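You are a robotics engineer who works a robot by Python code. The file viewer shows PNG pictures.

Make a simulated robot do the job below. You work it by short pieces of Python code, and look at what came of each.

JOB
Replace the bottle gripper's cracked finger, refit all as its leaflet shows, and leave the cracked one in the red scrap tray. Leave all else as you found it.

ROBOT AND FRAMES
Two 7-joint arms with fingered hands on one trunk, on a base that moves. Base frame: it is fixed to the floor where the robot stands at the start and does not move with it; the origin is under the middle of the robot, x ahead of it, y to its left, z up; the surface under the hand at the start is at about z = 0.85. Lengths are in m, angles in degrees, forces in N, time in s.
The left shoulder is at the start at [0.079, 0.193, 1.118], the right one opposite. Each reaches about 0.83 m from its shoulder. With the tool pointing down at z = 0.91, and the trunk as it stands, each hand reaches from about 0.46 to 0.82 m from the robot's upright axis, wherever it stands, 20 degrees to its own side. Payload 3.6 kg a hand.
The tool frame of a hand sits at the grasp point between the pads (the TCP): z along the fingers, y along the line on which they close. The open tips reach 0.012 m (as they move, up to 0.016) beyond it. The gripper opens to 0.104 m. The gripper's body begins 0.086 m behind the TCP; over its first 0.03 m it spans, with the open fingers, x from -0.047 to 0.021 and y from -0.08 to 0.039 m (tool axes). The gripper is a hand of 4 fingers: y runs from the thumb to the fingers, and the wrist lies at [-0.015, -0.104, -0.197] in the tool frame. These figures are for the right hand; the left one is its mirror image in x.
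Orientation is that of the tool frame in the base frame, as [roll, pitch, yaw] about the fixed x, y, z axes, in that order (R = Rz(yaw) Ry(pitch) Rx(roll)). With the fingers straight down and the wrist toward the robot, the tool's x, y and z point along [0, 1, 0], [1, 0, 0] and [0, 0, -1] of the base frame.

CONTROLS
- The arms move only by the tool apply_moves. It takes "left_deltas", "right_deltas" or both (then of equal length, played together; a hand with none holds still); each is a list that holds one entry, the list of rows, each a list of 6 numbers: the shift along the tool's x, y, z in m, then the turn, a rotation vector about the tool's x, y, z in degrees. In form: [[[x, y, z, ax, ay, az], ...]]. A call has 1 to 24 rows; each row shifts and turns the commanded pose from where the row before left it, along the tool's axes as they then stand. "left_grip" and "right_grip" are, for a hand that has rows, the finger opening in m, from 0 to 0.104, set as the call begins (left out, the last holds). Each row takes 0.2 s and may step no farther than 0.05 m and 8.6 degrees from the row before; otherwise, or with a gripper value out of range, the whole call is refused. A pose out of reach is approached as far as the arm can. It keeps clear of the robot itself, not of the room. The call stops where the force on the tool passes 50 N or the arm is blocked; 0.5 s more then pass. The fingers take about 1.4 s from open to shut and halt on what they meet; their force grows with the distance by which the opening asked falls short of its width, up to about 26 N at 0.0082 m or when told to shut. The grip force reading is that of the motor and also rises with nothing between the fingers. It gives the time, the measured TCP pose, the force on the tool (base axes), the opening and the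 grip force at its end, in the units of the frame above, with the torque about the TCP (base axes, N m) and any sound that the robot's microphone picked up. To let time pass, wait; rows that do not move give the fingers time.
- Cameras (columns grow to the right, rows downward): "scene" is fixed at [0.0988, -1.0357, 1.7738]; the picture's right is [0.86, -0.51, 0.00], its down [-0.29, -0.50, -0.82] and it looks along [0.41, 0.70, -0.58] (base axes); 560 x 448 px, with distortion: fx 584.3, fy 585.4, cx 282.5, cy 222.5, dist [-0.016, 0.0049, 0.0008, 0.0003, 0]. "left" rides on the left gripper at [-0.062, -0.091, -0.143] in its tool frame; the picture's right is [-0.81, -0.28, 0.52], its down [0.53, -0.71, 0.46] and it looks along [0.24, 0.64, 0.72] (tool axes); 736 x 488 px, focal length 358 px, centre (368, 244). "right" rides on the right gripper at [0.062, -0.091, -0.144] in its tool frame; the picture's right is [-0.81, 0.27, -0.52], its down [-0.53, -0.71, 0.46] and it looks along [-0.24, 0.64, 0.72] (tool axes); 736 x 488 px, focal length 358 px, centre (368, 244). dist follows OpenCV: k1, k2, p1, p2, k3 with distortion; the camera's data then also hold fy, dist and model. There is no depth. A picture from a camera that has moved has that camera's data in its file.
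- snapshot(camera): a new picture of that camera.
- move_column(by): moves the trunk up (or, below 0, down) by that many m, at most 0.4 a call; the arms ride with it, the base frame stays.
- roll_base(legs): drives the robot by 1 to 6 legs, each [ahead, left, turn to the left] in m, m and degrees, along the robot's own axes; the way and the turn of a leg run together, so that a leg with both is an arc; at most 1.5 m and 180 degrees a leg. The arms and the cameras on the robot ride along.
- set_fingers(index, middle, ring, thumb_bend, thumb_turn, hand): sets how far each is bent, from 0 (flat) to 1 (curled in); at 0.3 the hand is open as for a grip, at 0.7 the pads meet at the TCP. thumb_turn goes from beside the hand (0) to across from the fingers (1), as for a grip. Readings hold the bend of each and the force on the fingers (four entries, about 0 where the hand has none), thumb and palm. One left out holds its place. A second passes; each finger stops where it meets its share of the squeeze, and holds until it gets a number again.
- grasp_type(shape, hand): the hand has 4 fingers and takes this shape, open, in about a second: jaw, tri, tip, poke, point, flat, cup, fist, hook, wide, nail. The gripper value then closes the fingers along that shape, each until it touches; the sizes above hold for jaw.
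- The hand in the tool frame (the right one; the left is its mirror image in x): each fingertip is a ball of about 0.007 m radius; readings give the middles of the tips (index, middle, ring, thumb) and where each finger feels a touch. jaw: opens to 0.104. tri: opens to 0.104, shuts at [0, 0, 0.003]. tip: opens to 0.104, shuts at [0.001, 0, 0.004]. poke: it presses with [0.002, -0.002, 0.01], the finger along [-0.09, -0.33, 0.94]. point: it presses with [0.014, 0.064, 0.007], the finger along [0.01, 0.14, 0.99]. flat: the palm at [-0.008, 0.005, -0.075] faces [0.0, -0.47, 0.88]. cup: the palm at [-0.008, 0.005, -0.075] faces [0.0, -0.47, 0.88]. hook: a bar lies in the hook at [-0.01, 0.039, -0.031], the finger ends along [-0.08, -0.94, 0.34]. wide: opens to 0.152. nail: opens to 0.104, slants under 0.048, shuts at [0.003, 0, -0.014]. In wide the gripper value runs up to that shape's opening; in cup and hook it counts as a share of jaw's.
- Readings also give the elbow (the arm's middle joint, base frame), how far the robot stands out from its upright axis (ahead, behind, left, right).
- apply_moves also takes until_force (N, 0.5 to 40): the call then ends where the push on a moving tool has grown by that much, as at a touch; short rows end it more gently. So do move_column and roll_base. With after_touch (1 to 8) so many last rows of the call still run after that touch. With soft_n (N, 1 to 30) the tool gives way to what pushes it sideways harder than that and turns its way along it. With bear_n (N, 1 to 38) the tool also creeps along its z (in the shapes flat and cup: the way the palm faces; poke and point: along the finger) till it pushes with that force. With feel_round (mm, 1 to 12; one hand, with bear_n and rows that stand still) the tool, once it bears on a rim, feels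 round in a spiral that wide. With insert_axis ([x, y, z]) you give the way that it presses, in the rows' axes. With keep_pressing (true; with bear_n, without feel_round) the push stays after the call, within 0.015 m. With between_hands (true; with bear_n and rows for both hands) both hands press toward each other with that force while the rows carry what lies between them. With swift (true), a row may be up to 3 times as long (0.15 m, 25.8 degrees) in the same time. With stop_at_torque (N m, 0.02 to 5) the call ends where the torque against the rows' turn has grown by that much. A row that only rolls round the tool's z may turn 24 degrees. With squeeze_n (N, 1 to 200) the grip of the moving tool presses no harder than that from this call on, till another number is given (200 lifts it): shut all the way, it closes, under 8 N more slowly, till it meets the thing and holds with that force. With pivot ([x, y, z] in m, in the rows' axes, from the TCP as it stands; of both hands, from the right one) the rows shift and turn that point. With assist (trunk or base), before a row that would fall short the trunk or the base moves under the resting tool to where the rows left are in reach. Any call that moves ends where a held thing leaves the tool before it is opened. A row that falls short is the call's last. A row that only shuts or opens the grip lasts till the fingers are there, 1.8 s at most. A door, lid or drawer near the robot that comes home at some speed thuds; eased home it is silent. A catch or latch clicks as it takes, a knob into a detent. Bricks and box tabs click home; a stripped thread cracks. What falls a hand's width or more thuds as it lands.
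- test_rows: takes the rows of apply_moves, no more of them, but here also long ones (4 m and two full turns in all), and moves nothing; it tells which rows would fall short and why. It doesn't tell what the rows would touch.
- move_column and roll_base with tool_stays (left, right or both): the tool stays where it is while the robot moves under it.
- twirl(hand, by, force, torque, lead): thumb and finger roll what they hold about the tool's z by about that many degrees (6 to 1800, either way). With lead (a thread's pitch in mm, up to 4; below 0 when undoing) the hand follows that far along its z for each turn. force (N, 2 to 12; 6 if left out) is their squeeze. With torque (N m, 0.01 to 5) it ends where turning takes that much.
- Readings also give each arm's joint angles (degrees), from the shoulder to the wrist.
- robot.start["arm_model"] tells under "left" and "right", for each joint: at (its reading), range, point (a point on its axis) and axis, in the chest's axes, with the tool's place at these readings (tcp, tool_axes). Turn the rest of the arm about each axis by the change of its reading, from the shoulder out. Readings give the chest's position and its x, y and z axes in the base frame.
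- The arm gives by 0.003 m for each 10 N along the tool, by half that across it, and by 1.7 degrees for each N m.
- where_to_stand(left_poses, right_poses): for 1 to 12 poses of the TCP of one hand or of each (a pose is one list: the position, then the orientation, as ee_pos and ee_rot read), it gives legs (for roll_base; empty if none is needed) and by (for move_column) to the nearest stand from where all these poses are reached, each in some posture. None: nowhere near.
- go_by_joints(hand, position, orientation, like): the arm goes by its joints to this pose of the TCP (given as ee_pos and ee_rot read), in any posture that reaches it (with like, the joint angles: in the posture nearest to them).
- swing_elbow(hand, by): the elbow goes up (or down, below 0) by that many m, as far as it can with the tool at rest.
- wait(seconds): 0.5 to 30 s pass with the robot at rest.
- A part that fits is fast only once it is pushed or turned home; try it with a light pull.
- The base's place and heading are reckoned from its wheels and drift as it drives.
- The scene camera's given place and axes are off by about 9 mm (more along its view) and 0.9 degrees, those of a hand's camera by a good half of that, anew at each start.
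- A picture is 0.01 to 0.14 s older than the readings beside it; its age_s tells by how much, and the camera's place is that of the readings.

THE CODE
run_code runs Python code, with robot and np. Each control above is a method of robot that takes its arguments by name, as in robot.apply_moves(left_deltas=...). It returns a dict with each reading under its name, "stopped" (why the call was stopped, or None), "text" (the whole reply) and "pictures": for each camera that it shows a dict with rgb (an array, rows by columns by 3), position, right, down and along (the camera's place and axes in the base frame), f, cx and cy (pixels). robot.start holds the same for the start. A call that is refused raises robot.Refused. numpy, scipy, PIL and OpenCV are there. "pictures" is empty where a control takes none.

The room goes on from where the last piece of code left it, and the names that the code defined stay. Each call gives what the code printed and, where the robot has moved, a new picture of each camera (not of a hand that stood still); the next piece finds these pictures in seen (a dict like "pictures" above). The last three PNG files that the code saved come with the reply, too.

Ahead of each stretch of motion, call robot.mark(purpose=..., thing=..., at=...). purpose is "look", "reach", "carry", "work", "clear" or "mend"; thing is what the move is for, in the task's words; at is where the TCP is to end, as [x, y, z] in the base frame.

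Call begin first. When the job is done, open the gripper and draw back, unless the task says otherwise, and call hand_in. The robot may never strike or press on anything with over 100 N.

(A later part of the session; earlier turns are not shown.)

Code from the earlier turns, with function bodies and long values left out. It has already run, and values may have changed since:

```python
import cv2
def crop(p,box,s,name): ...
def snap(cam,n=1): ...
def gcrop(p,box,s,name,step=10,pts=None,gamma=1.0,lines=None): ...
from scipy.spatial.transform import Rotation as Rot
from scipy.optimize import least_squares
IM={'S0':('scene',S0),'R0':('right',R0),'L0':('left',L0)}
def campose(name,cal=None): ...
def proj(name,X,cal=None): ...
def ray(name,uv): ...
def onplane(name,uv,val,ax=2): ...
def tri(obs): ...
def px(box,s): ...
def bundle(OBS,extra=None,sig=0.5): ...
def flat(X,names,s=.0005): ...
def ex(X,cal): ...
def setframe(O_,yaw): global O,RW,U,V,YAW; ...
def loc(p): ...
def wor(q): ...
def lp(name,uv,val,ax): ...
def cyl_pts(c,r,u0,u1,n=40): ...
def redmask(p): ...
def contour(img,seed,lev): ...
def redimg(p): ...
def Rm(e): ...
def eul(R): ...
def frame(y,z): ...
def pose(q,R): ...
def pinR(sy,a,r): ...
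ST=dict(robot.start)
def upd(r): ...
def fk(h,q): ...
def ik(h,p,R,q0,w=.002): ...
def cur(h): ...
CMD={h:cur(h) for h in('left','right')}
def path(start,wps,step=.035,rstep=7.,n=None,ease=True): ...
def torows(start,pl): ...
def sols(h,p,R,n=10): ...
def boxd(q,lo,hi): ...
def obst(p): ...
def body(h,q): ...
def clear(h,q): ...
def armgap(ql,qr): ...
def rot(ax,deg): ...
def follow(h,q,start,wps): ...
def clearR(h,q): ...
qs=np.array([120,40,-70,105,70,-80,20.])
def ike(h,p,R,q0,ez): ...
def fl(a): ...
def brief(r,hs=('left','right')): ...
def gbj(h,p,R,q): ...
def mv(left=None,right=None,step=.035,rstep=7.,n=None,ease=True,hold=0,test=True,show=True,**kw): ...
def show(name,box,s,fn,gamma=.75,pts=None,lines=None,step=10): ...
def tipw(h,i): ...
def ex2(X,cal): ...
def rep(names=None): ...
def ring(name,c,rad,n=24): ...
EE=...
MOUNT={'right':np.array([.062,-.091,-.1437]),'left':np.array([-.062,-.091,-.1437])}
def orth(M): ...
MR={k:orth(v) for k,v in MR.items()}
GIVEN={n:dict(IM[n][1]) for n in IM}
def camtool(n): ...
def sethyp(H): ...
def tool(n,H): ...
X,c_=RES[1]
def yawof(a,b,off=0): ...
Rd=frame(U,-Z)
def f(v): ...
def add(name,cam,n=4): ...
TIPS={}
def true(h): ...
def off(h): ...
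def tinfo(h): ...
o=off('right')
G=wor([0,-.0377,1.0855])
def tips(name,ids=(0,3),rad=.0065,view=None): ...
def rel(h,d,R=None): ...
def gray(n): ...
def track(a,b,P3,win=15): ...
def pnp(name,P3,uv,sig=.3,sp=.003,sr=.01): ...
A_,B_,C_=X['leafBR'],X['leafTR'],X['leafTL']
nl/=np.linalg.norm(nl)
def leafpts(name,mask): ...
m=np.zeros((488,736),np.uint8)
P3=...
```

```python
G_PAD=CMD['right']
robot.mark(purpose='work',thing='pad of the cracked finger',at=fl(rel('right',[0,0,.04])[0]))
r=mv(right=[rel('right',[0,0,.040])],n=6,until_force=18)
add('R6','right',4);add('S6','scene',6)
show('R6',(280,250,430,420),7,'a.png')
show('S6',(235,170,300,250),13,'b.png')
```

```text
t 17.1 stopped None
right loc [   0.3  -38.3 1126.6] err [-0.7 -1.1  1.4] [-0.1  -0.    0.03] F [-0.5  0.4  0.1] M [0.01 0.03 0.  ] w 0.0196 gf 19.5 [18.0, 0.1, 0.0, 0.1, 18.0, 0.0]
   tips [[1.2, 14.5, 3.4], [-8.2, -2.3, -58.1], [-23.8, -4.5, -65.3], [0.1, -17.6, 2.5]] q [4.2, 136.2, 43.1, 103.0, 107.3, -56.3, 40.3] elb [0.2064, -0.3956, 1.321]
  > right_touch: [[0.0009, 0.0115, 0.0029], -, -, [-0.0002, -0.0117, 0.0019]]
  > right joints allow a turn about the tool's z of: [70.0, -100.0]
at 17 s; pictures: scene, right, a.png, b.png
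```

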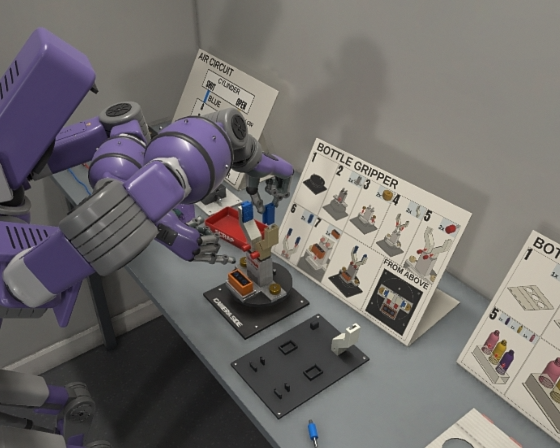

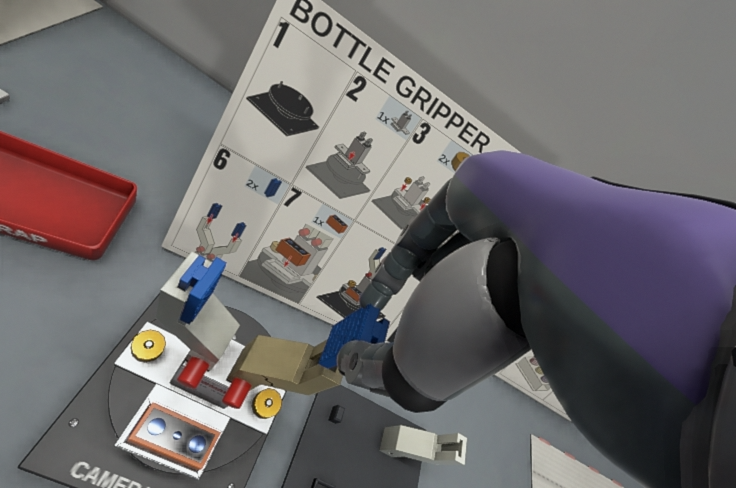

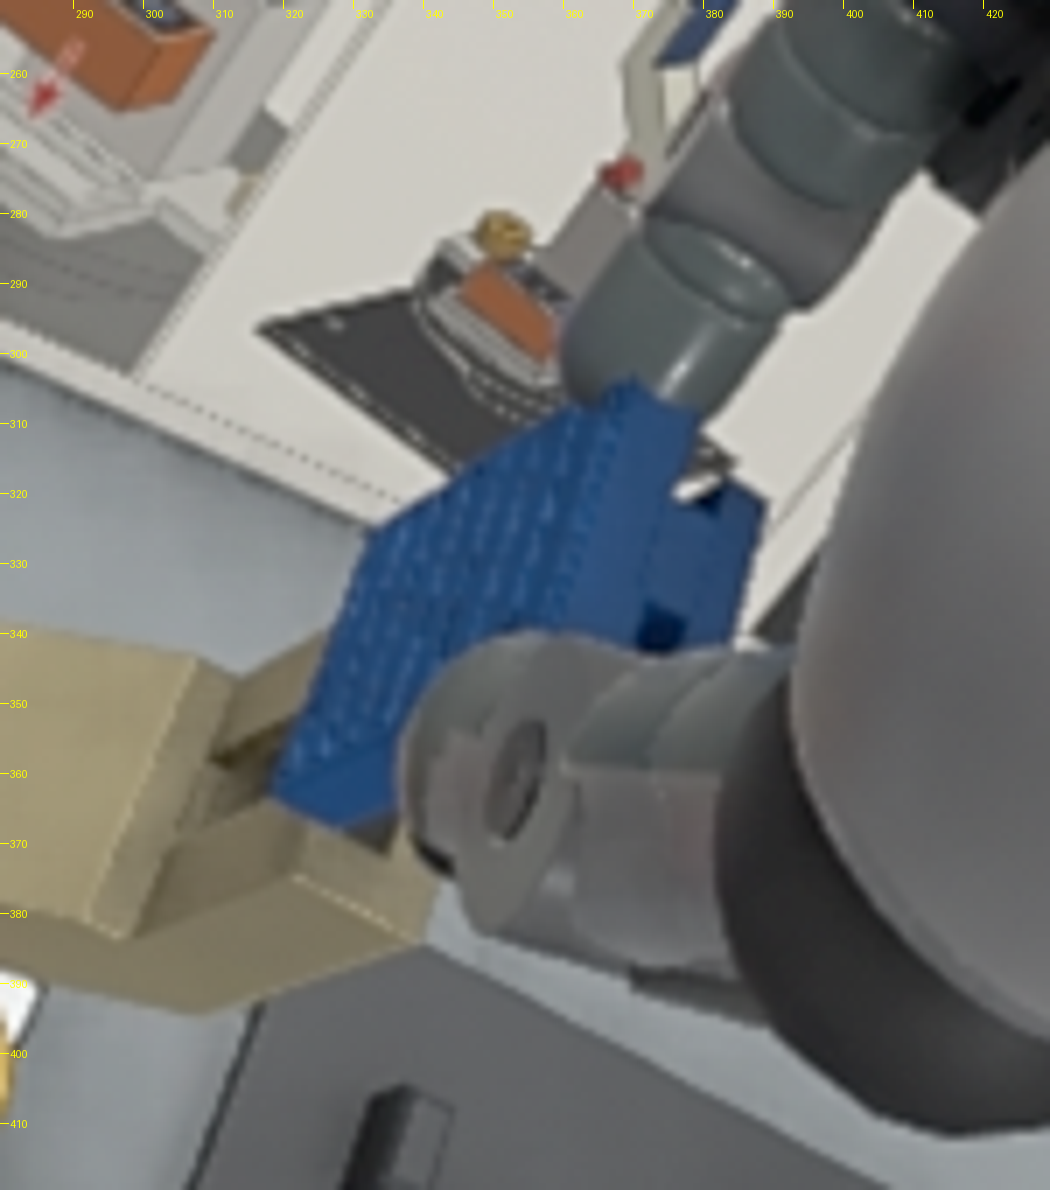

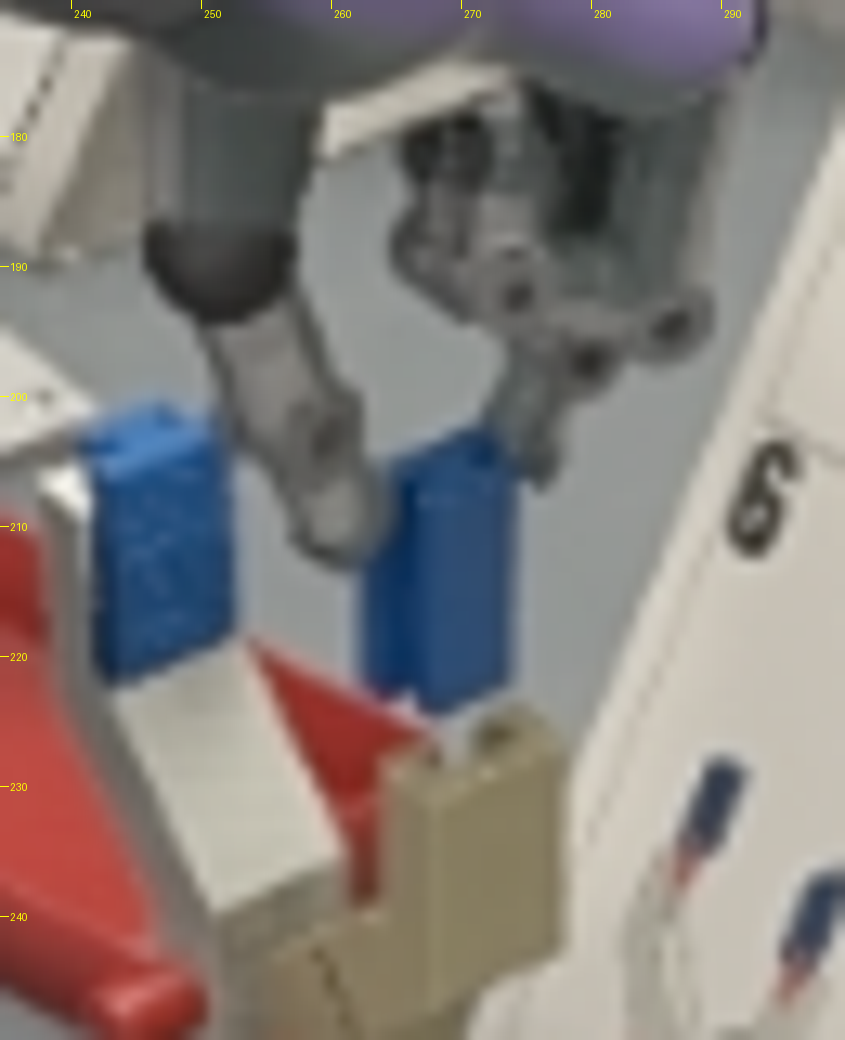

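```python
def at(G,d,R=None): return (G[0]+RW@np.array(d,float),G[1] if R is None else R)
P_POCK=at(G_PAD,[-.0452,-.1185,-.192])
robot.mark(purpose='carry',thing='pad',at=fl(P_POCK[0]))
r=mv(right=[at(G_PAD,[-.012,-.05,.042]),at(G_PAD,[-.04,-.112,-.04]),at(P_POCK,[0,0,.06]),at(P_POCK,[0,0,.018])],step=.03,hold=1)
add('R7','right',4);add('S7','scene',6);add('L7','left',4)
show('R7',(270,270,410,430),8,'a.png',gamma=.6)
show('S7',(260,300,320,365),16,'b.png',gamma=.6)
show('L7',(370,60,480,140),11,'c.png',gamma=.6)
```

```text
t 19.9 stopped None
right loc [ -44.3 -156.1  911.1] err [-0.1 -0.4 -0.1] [-0.1   0.1   0.03] F [ 0.5 -0.3  0. ] M [ 0.02 -0.01  0.01] w 0.0196 gf 20.4 [17.8, 0.1, 0.0, 0.1, 17.9, 0.0]
   tips [[1.2, 14.5, 3.4], [-8.2, -2.3, -58.1], [-23.8, -4.5, -65.3], [0.1, -17.6, 2.5]] q [-5.7, 110.2, 25.4, 115.4, 73.8, -40.4, 42.5] elb [0.1722, -0.4755, 1.1966]
  > right_touch: [[0.0012, 0.0126, 0.003], -, -, [-0.0001, -0.0116, 0.0025]]
  > right joints allow a turn about the tool's z of: [150.0, -180.0]
at 20 s; pictures: scene, right, a.png, b.png, c.png
```

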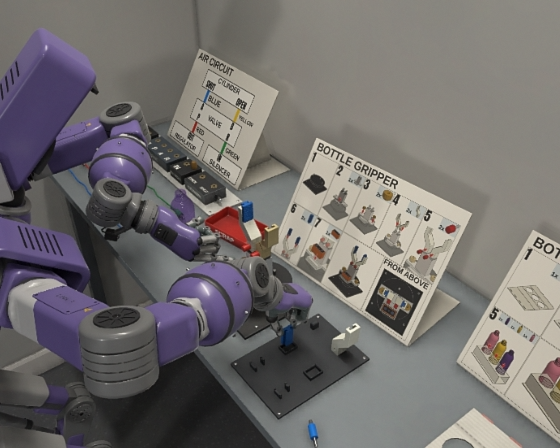

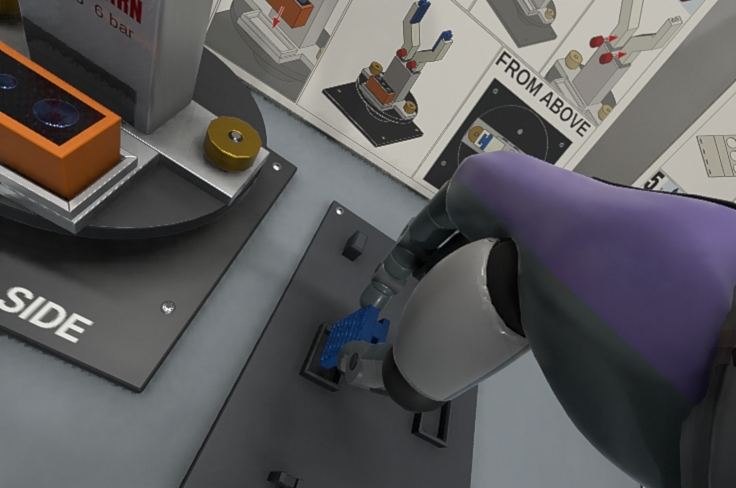

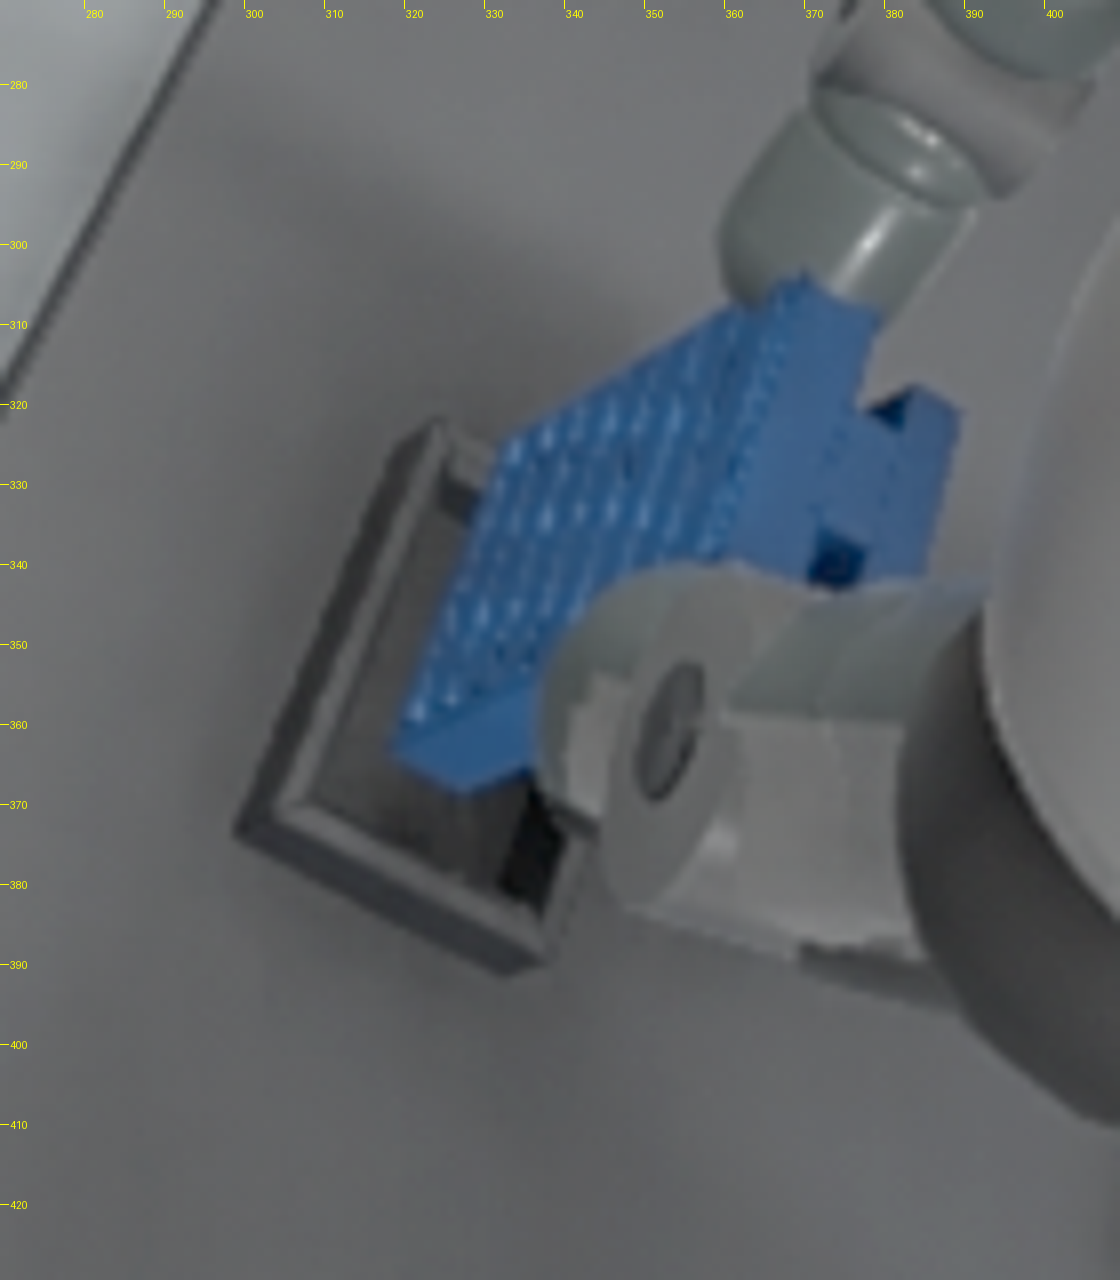

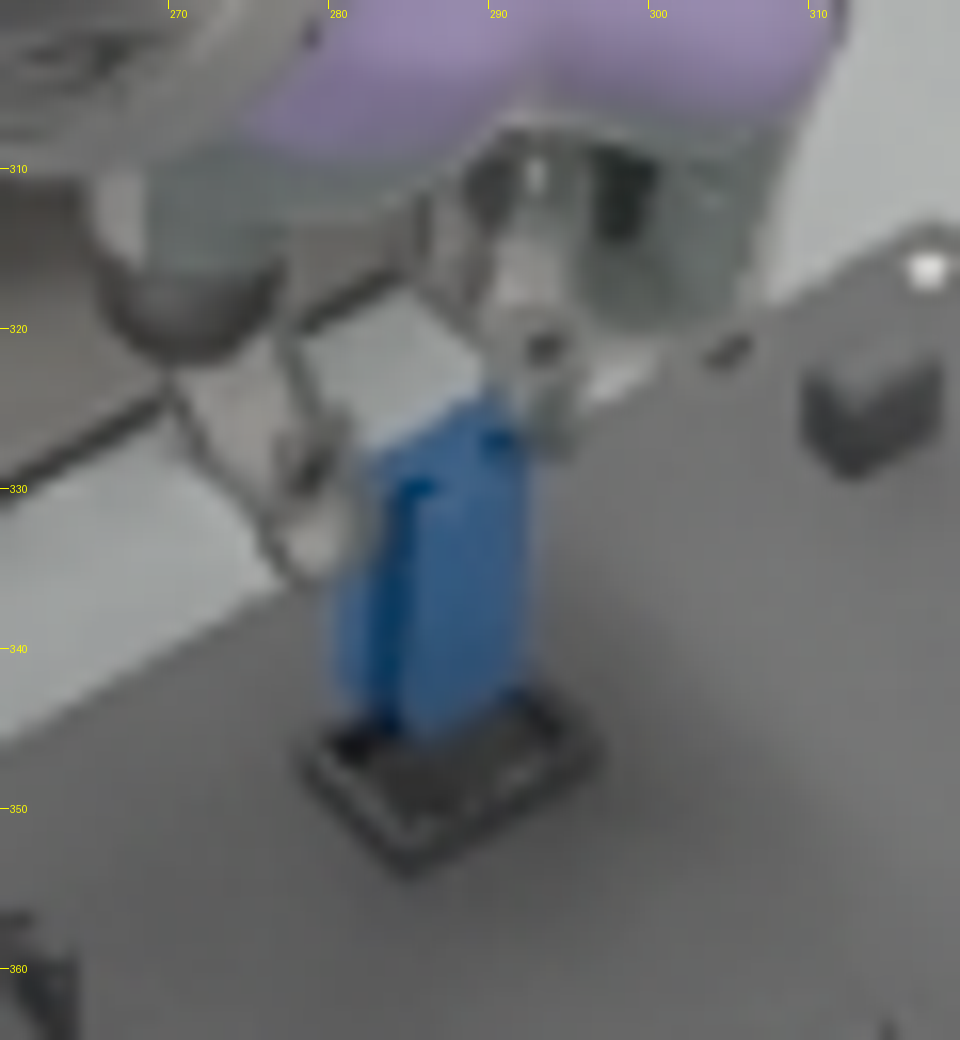

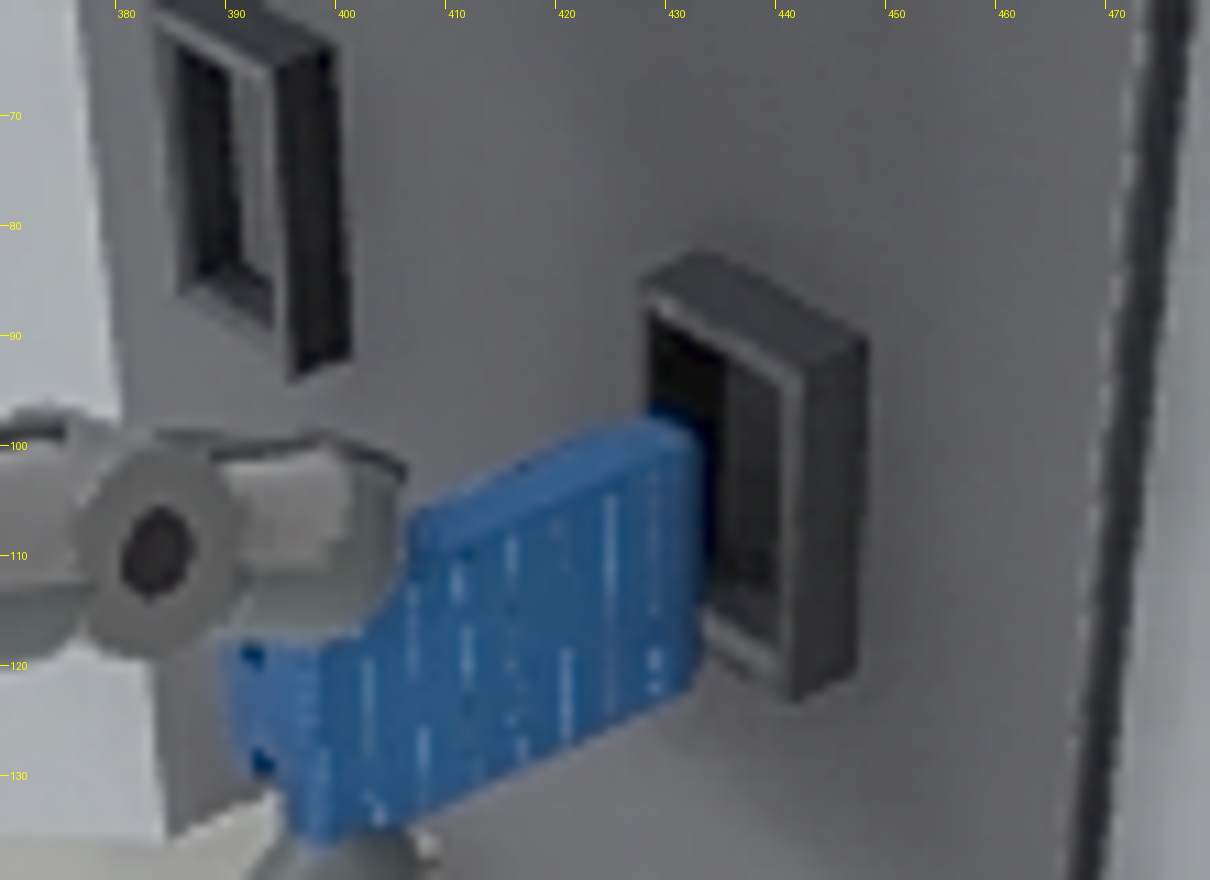

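```python
show('R7',(130,100,380,400),4.4,'a.png',gamma=.7)
show('R7',(0,40,200,240),6,'b.png',gamma=.7)
a7=px((270,270),8);c7=px((370,60),11);s7=px((260,300),16)
for n,o in dict(pNL={'R7':a7(272,812),'L7':c7(805,378)},pFL={'R7':a7(440,416),'L7':c7(793,703)},pNR={'R7':a7(550,962),'L7':c7(637,280)},padBNI={'R7':a7(390,750),'L7':c7(697,432)},padBFI={'R7':a7(503,440),'L7':c7(694,690)},padBNO={'R7':a7(458,793),'L7':c7(650,410)},floorNL={'R7':a7(231,832),'L7':c7(869,341)}).items(): print(n,loc(tri(o))*1000)
```

```text
pNL [ -60.1427 -149.8322  863.6146]
pFL [ -28.2666 -150.3046  863.2814]
pNR [ -60.6094 -172.5396  864.0268]
padBNI [ -56.3781 -153.6659  871.9499]
padBFI [ -32.5082 -152.7132  872.7436]
padBNO [ -57.0175 -158.815   873.0486]
floorNL [ -60.5173 -149.7111  856.7897]
at 20 s; pictures: a.png, b.png
```

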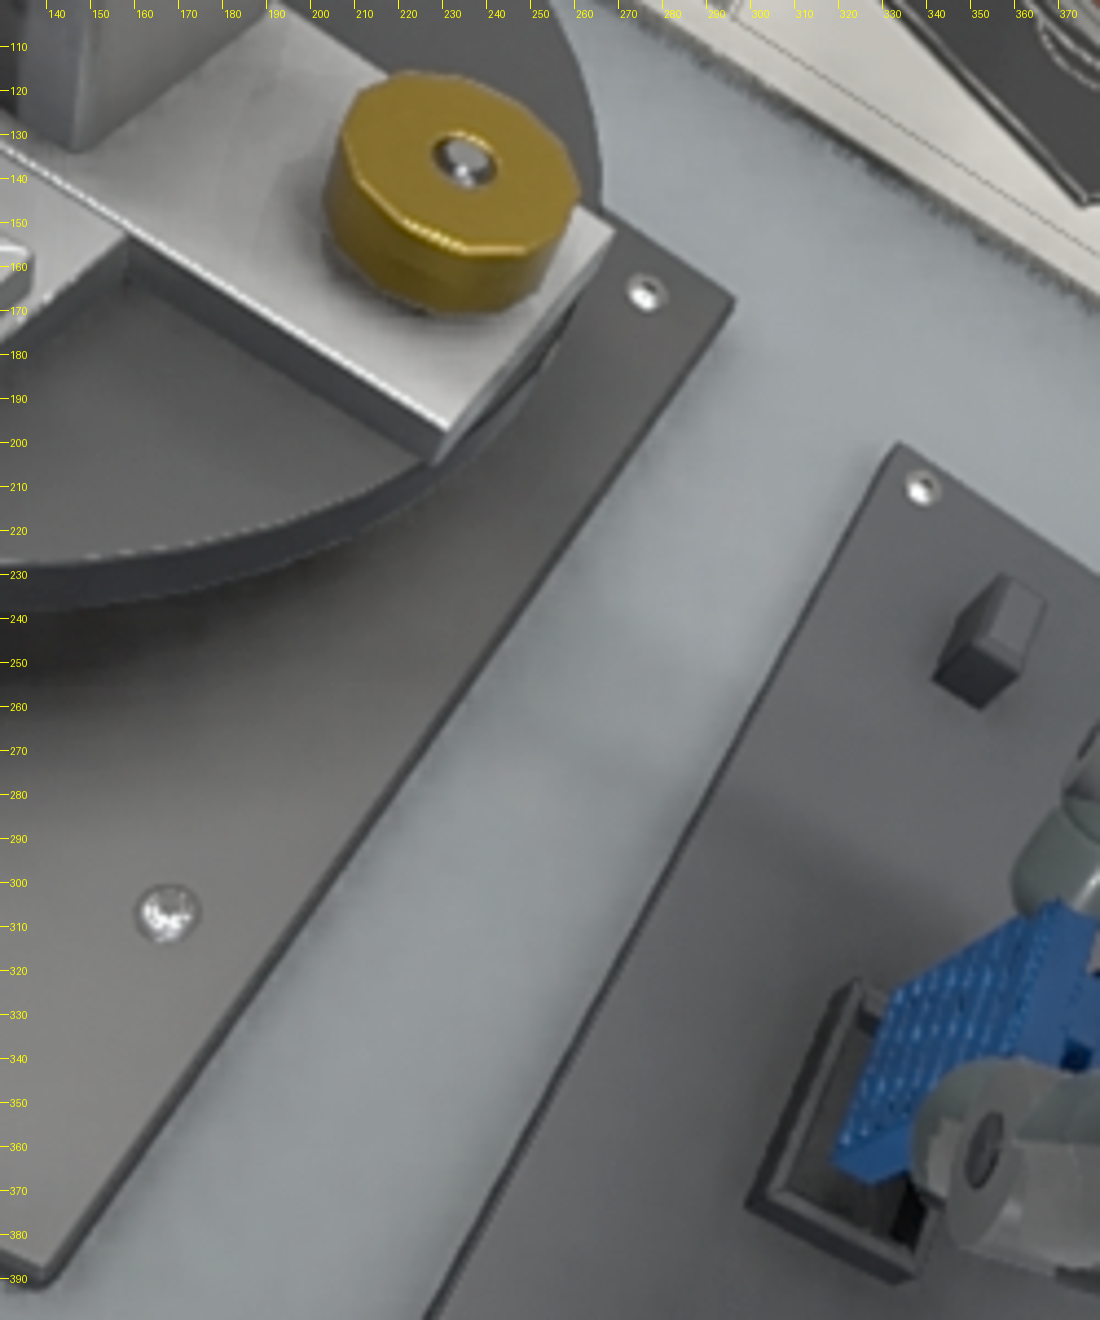

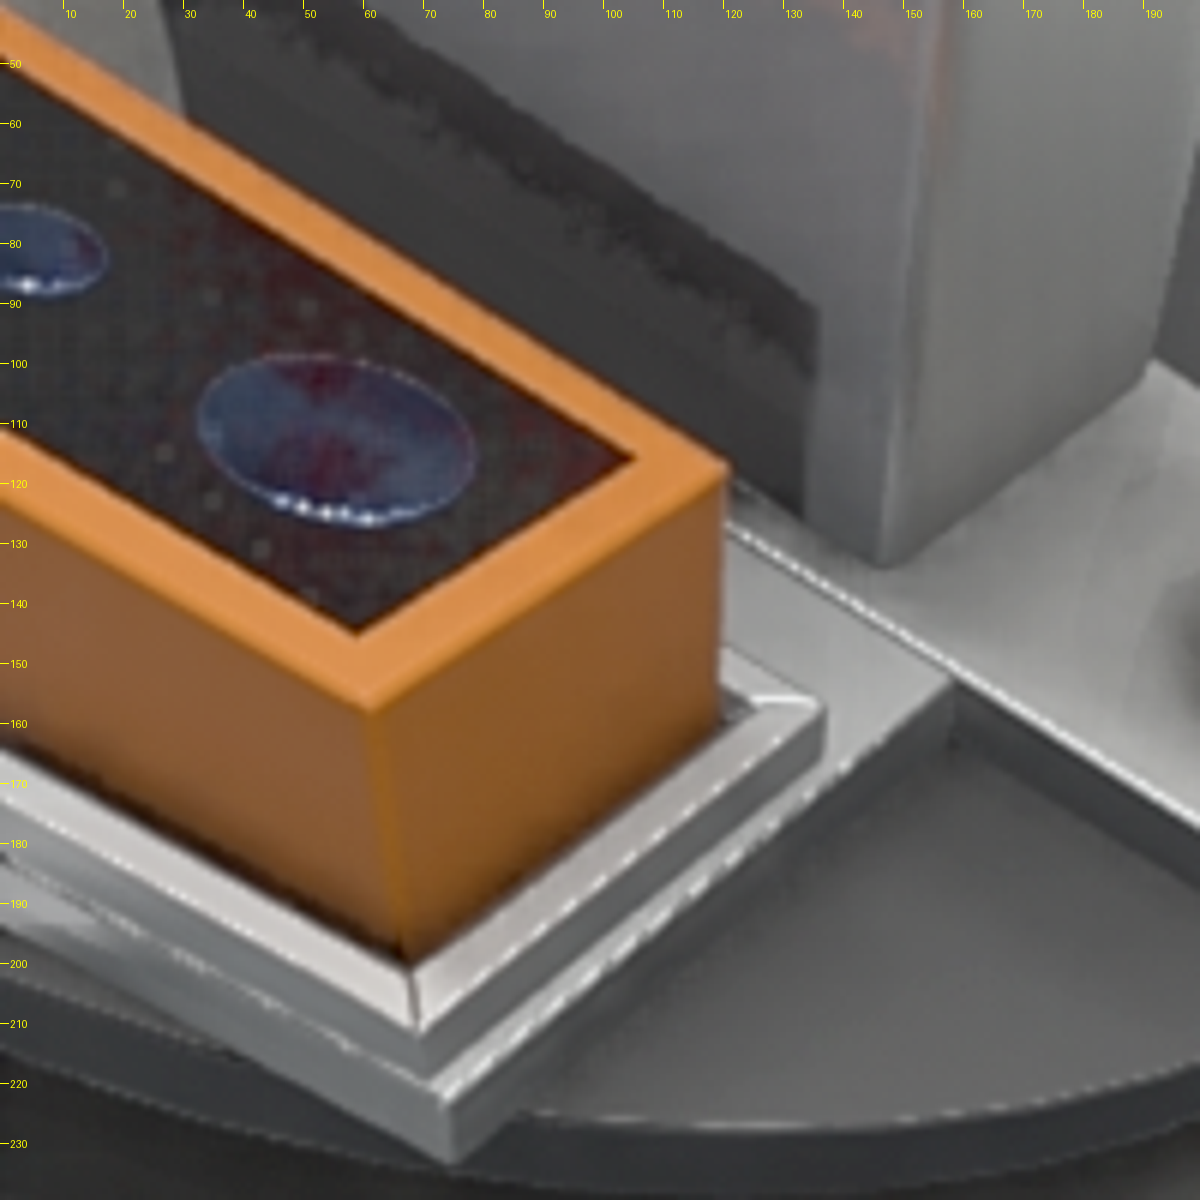

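```python
def fixcmd(h,a,b):
    # after a stop: commanded pose lies on the segment a-b, at the measured progress
    d=b[0]-a[0];t=np.clip((cur(h)[0]-a[0])@d/(d@d),0,1);CMD[h]=(a[0]+t*d,b[1])
a=CMD['right']
r=mv(right=[rel('right',[.0002,-.001,-.006]),rel('right',[.0002,-.001,-.0165])],n=4,hold=2,until_force=6)
if r['stopped']: fixcmd('right',at(a,[.0002,-.001,0]),CMD['right'])
add('R8','right',4);add('L8','left',4)
show('R8',(270,270,410,430),8,'a.png',gamma=.6)
show('L8',(370,60,480,140),11,'c.png',gamma=.6)
```

```text
t 21.3 stopped None
right loc [ -43.6 -157.5  896.5] err [ 0.5 -0.9  1.8] [-0.1  -0.    0.03] F [-0.1  0.9  2.9] M [-0.   -0.01 -0.02] w 0.0195 gf 19.7 [18.6, 0.0, 0.0, 0.1, 18.6, 0.1]
   tips [[1.2, 14.5, 3.4], [-8.2, -2.3, -58.1], [-25.3, -4.7, -65.0], [1.3, -16.3, 1.8]] q [-8.2, 110.5, 25.1, 115.2, 70.8, -38.3, 44.7] elb [0.1736, -0.4834, 1.1902]
  > right_touch: [[0.0012, 0.0118, 0.0039], -, -, [0.0012, -0.0124, 0.0035]]
  > right joints allow a turn about the tool's z of: [150.0, -10.0]
at 21 s; pictures: scene, right, a.png, c.png
```

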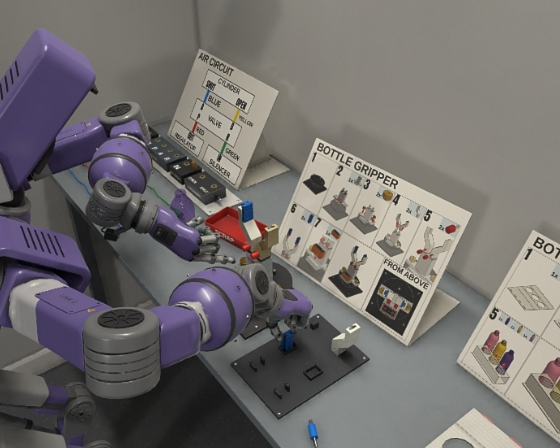

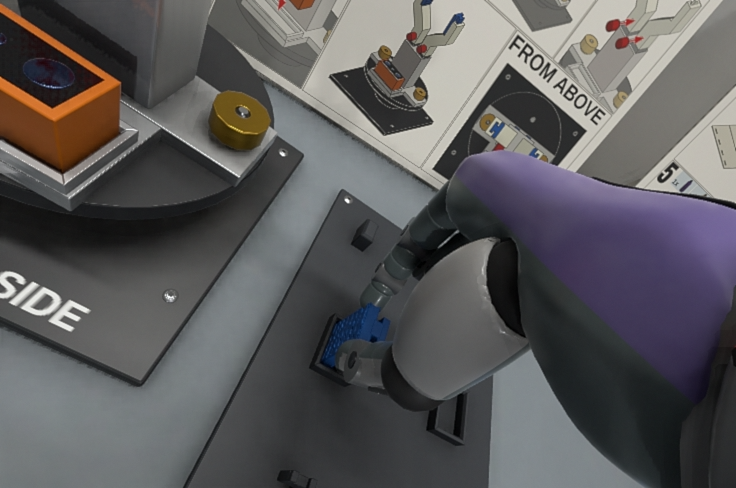

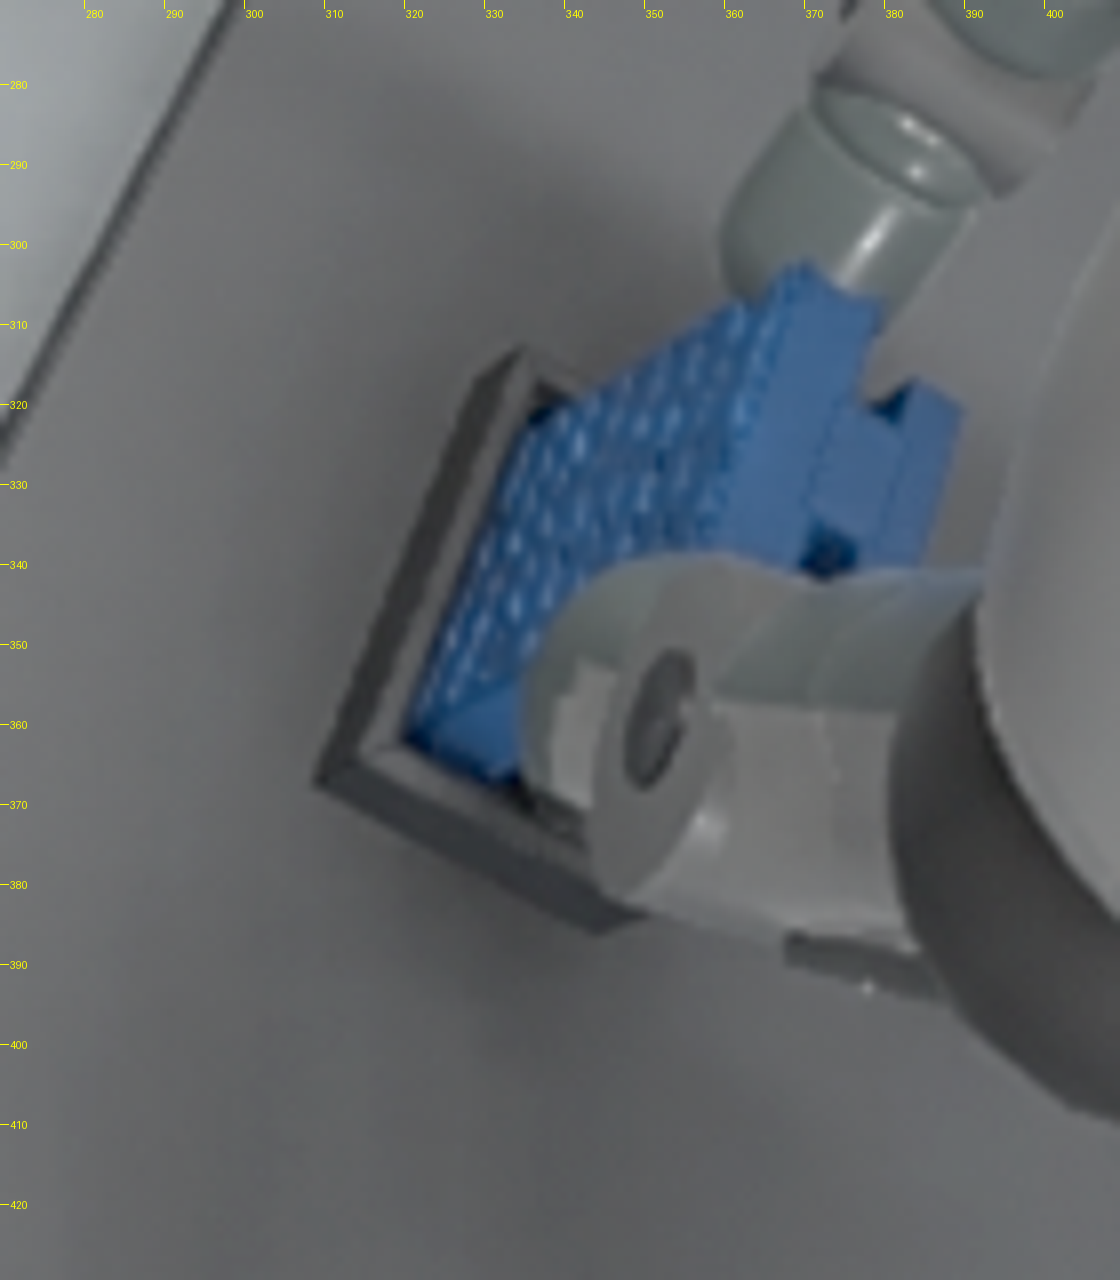

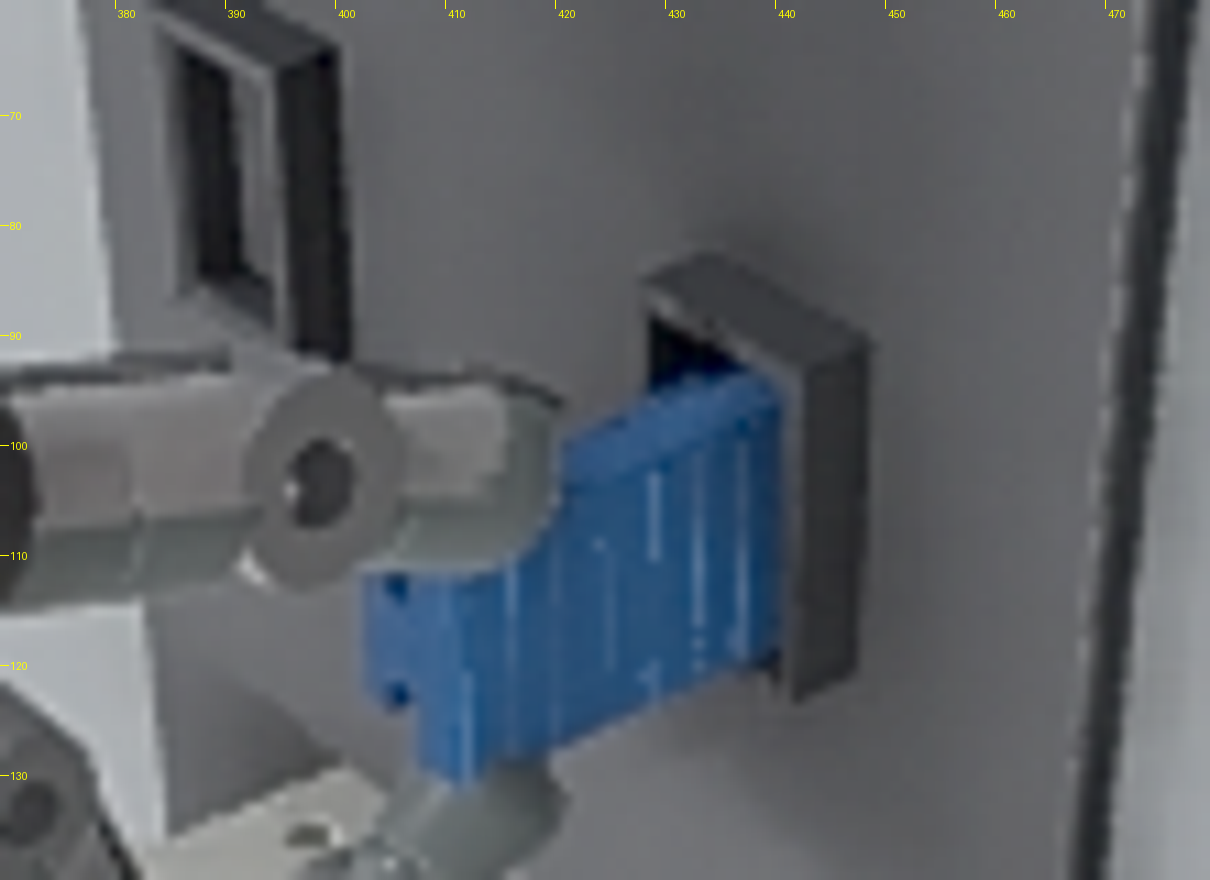

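```python
P_POCK=CMD['right']
robot.mark(purpose='clear',thing='pad',at=fl(at(P_POCK,[0,0,.11])[0]))
r=mv(right=[at(P_POCK,[0,0,.0005])],n=1,hold=2,right_grip=.04,show=False)
r=mv(right=[at(P_POCK,[0,0,.11])],n=5)
add('R9','right',4);add('S9','scene',4)
qn=np.array(ST['right_joint angles']);ql=np.array(ST['left_joint angles'])
def tipclear(h,q):
    p,R,_=fk(h,q);T=np.array([p+R@np.array(t) for t in ST[h+'_fingertips']]+[p+R@np.array([-.025 if h=='right' else .025,.04,-.03])]);return round(float(obst(T)['fix'].min()),3)
for tgt in ([0,-.024,1.14],[-.005,-.06,1.15],[-.01,-.09,1.15]):
    qr1,e=ike('right',wor(tgt),Rd,qs,1.2);print(tgt,np.round(qr1))
    for t in np.linspace(0,1,9):
        q=qn+(qr1-qn)*t;print('  ',round(t,2),(loc(fk('right',q)[0])*1000).round(),tipclear('right',q),clear('right',q)['fix'],armgap(ql,q))
```

```text
t 24.5 stopped None
right loc [ -45.6 -158.  1004.6] err [-1.6 -1.3 -0.1] [-0.1  -0.    0.03] F [ 0.1 -0.   0.3] M [-0.03 -0.04  0.02] w 0.0412 gf 0.1 [0.0, 0.0, 0.1, 0.0, 0.1, 0.0]
   tips [[-0.6, 26.5, 4.6], [-9.0, -3.6, -47.8], [-25.6, -7.8, -55.5], [0.1, -27.7, 2.4]] q [6.9, 110.9, 28.4, 113.3, 89.5, -51.8, 32.2] elb [0.153, -0.477, 1.2212]
  > right joints allow a turn about the tool's z of: [150.0, -150.0]
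[0, -0.024, 1.14] [141.  50. -75. 102.  82. -91.  44.]
   0.0 [ -45. -157. 1004.] 0.103 0.085 0.06
   0.12 [ -66. -207. 1016.] 0.149 0.147 0.103
   0.25 [ -77. -226. 1013.] 0.163 0.178 0.128
   0.38 [ -72. -217. 1007.] 0.151 0.177 0.133
   0.5 [ -54. -186. 1009.] 0.125 0.149 0.123
   0.62 [ -31. -142. 1025.] 0.091 0.103 0.11
   0.75 [ -12.  -94. 1054.] 0.041 0.059 0.108
   0.88 [  -1.  -52. 1093.] 0.011 0.059 0.124
   1.0 [  -0.  -24. 1140.] 0.05 0.106 0.113
[-0.005, -0.06, 1.15] [143.  54. -75.  99.  85. -91.  39.]
   0.0 [ -45. -157. 1004.] 0.103 0.085 0.06
   0.12 [ -65. -209. 1019.] 0.152 0.148 0.105
   0.25 [ -78. -231. 1019.] 0.171 0.182 0.132
   0.38 [ -75. -227. 1015.] 0.164 0.185 0.14
   0.5 [ -59. -202. 1017.] 0.143 0.163 0.134
   0.62 [ -37. -164. 1032.] 0.114 0.123 0.123
   0.75 [ -18. -122. 1061.] 0.069 0.086 0.121
   0.88 [  -6.  -85. 1101.] 0.033 0.08 0.135
   1.0 [  -5.  -60. 1150.] 0.059 0.117 0.124
[-0.01, -0.09, 1.15] [145.  58. -78.  98.  87. -89.  34.]
   0.0 [ -45. -157. 1004.] 0.103 0.085 0.06
   0.12 [ -65. -210. 1020.] 0.154 0.149 0.105
   0.25 [ -78. -235. 1022.] 0.175 0.185 0.134
   0.38 [ -77. -234. 1019.] 0.172 0.191 0.145
   0.5 [ -63. -213. 1021.] 0.154 0.172 0.141
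   0.62 [ -42. -179. 1035.] 0.129 0.138 0.132
   0.75 [ -23. -142. 1062.] 0.09 0.104 0.128
   0.88 [ -11. -110. 1101.] 0.057 0.095 0.139
   1.0 [ -10.  -90. 1150.] 0.069 0.124 0.133
at 25 s; pictures: scene, right
```

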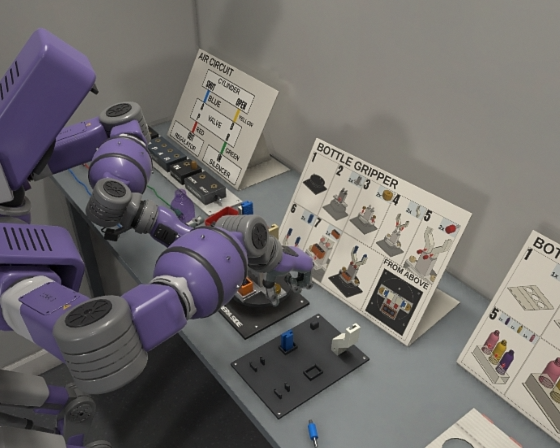

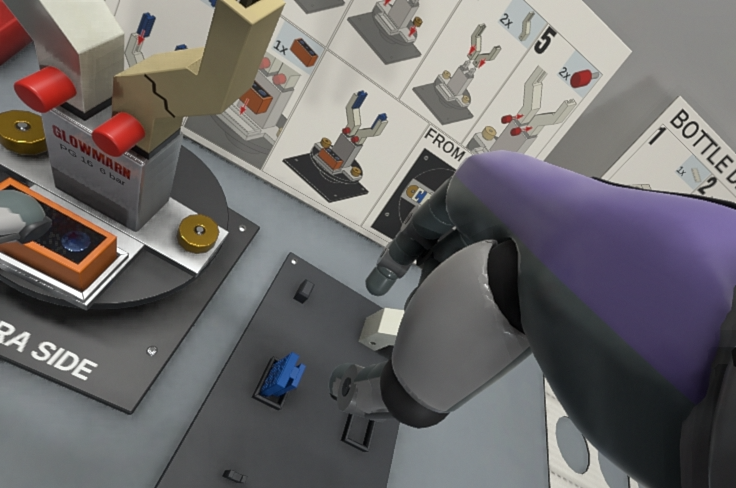

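```python
RP=pinR(-1,25,22)
KN=np.array([-.0225,-.0164,.9966])
G_PIN=(wor(KN)-RP@np.array([0,0,.003]),RP)
robot.mark(purpose='reach',thing='pin of the cracked finger',at=fl(G_PIN[0]))
r=mv(left=[at(G_PIN,[-.04,0,.012]),at(G_PIN,[-.018,0,0])],n=7,hold=2,left_grip=.019)
add('L10','left',4);add('R10','right',4)
show('L10',(310,240,480,400),7,'a.png',pts=tips('L10'),gamma=.65)
show('R10',(0,40,200,220),6,'b.png',pts=tips('L10',view='R10'),gamma=.65)
```

```text
t 26.8 stopped None
left loc [-42.5 -15.2 998.5] err [0.7 1.7 0.7] [0.08 0.03 0.28] F [-0.2  0.6  0.1] M [ 0.    0.   -0.01] w 0.0196 gf 0.0 [0.0, 0.1, 0.0, 0.0, 0.1, 0.1]
   tips [[-0.9, 15.7, 2.9], [8.2, -3.7, -46.6], [24.6, -7.4, -54.9], [0.2, -17.1, 3.0]] q [127.4, -4.6, -92.8, 104.6, 37.1, -83.3, -3.1] elb [0.3861, 0.1402, 1.1474]
  > left joints allow a turn about the tool's z of: [60.0, -120.0]
at 27 s; pictures: scene, left, a.png, b.png
```

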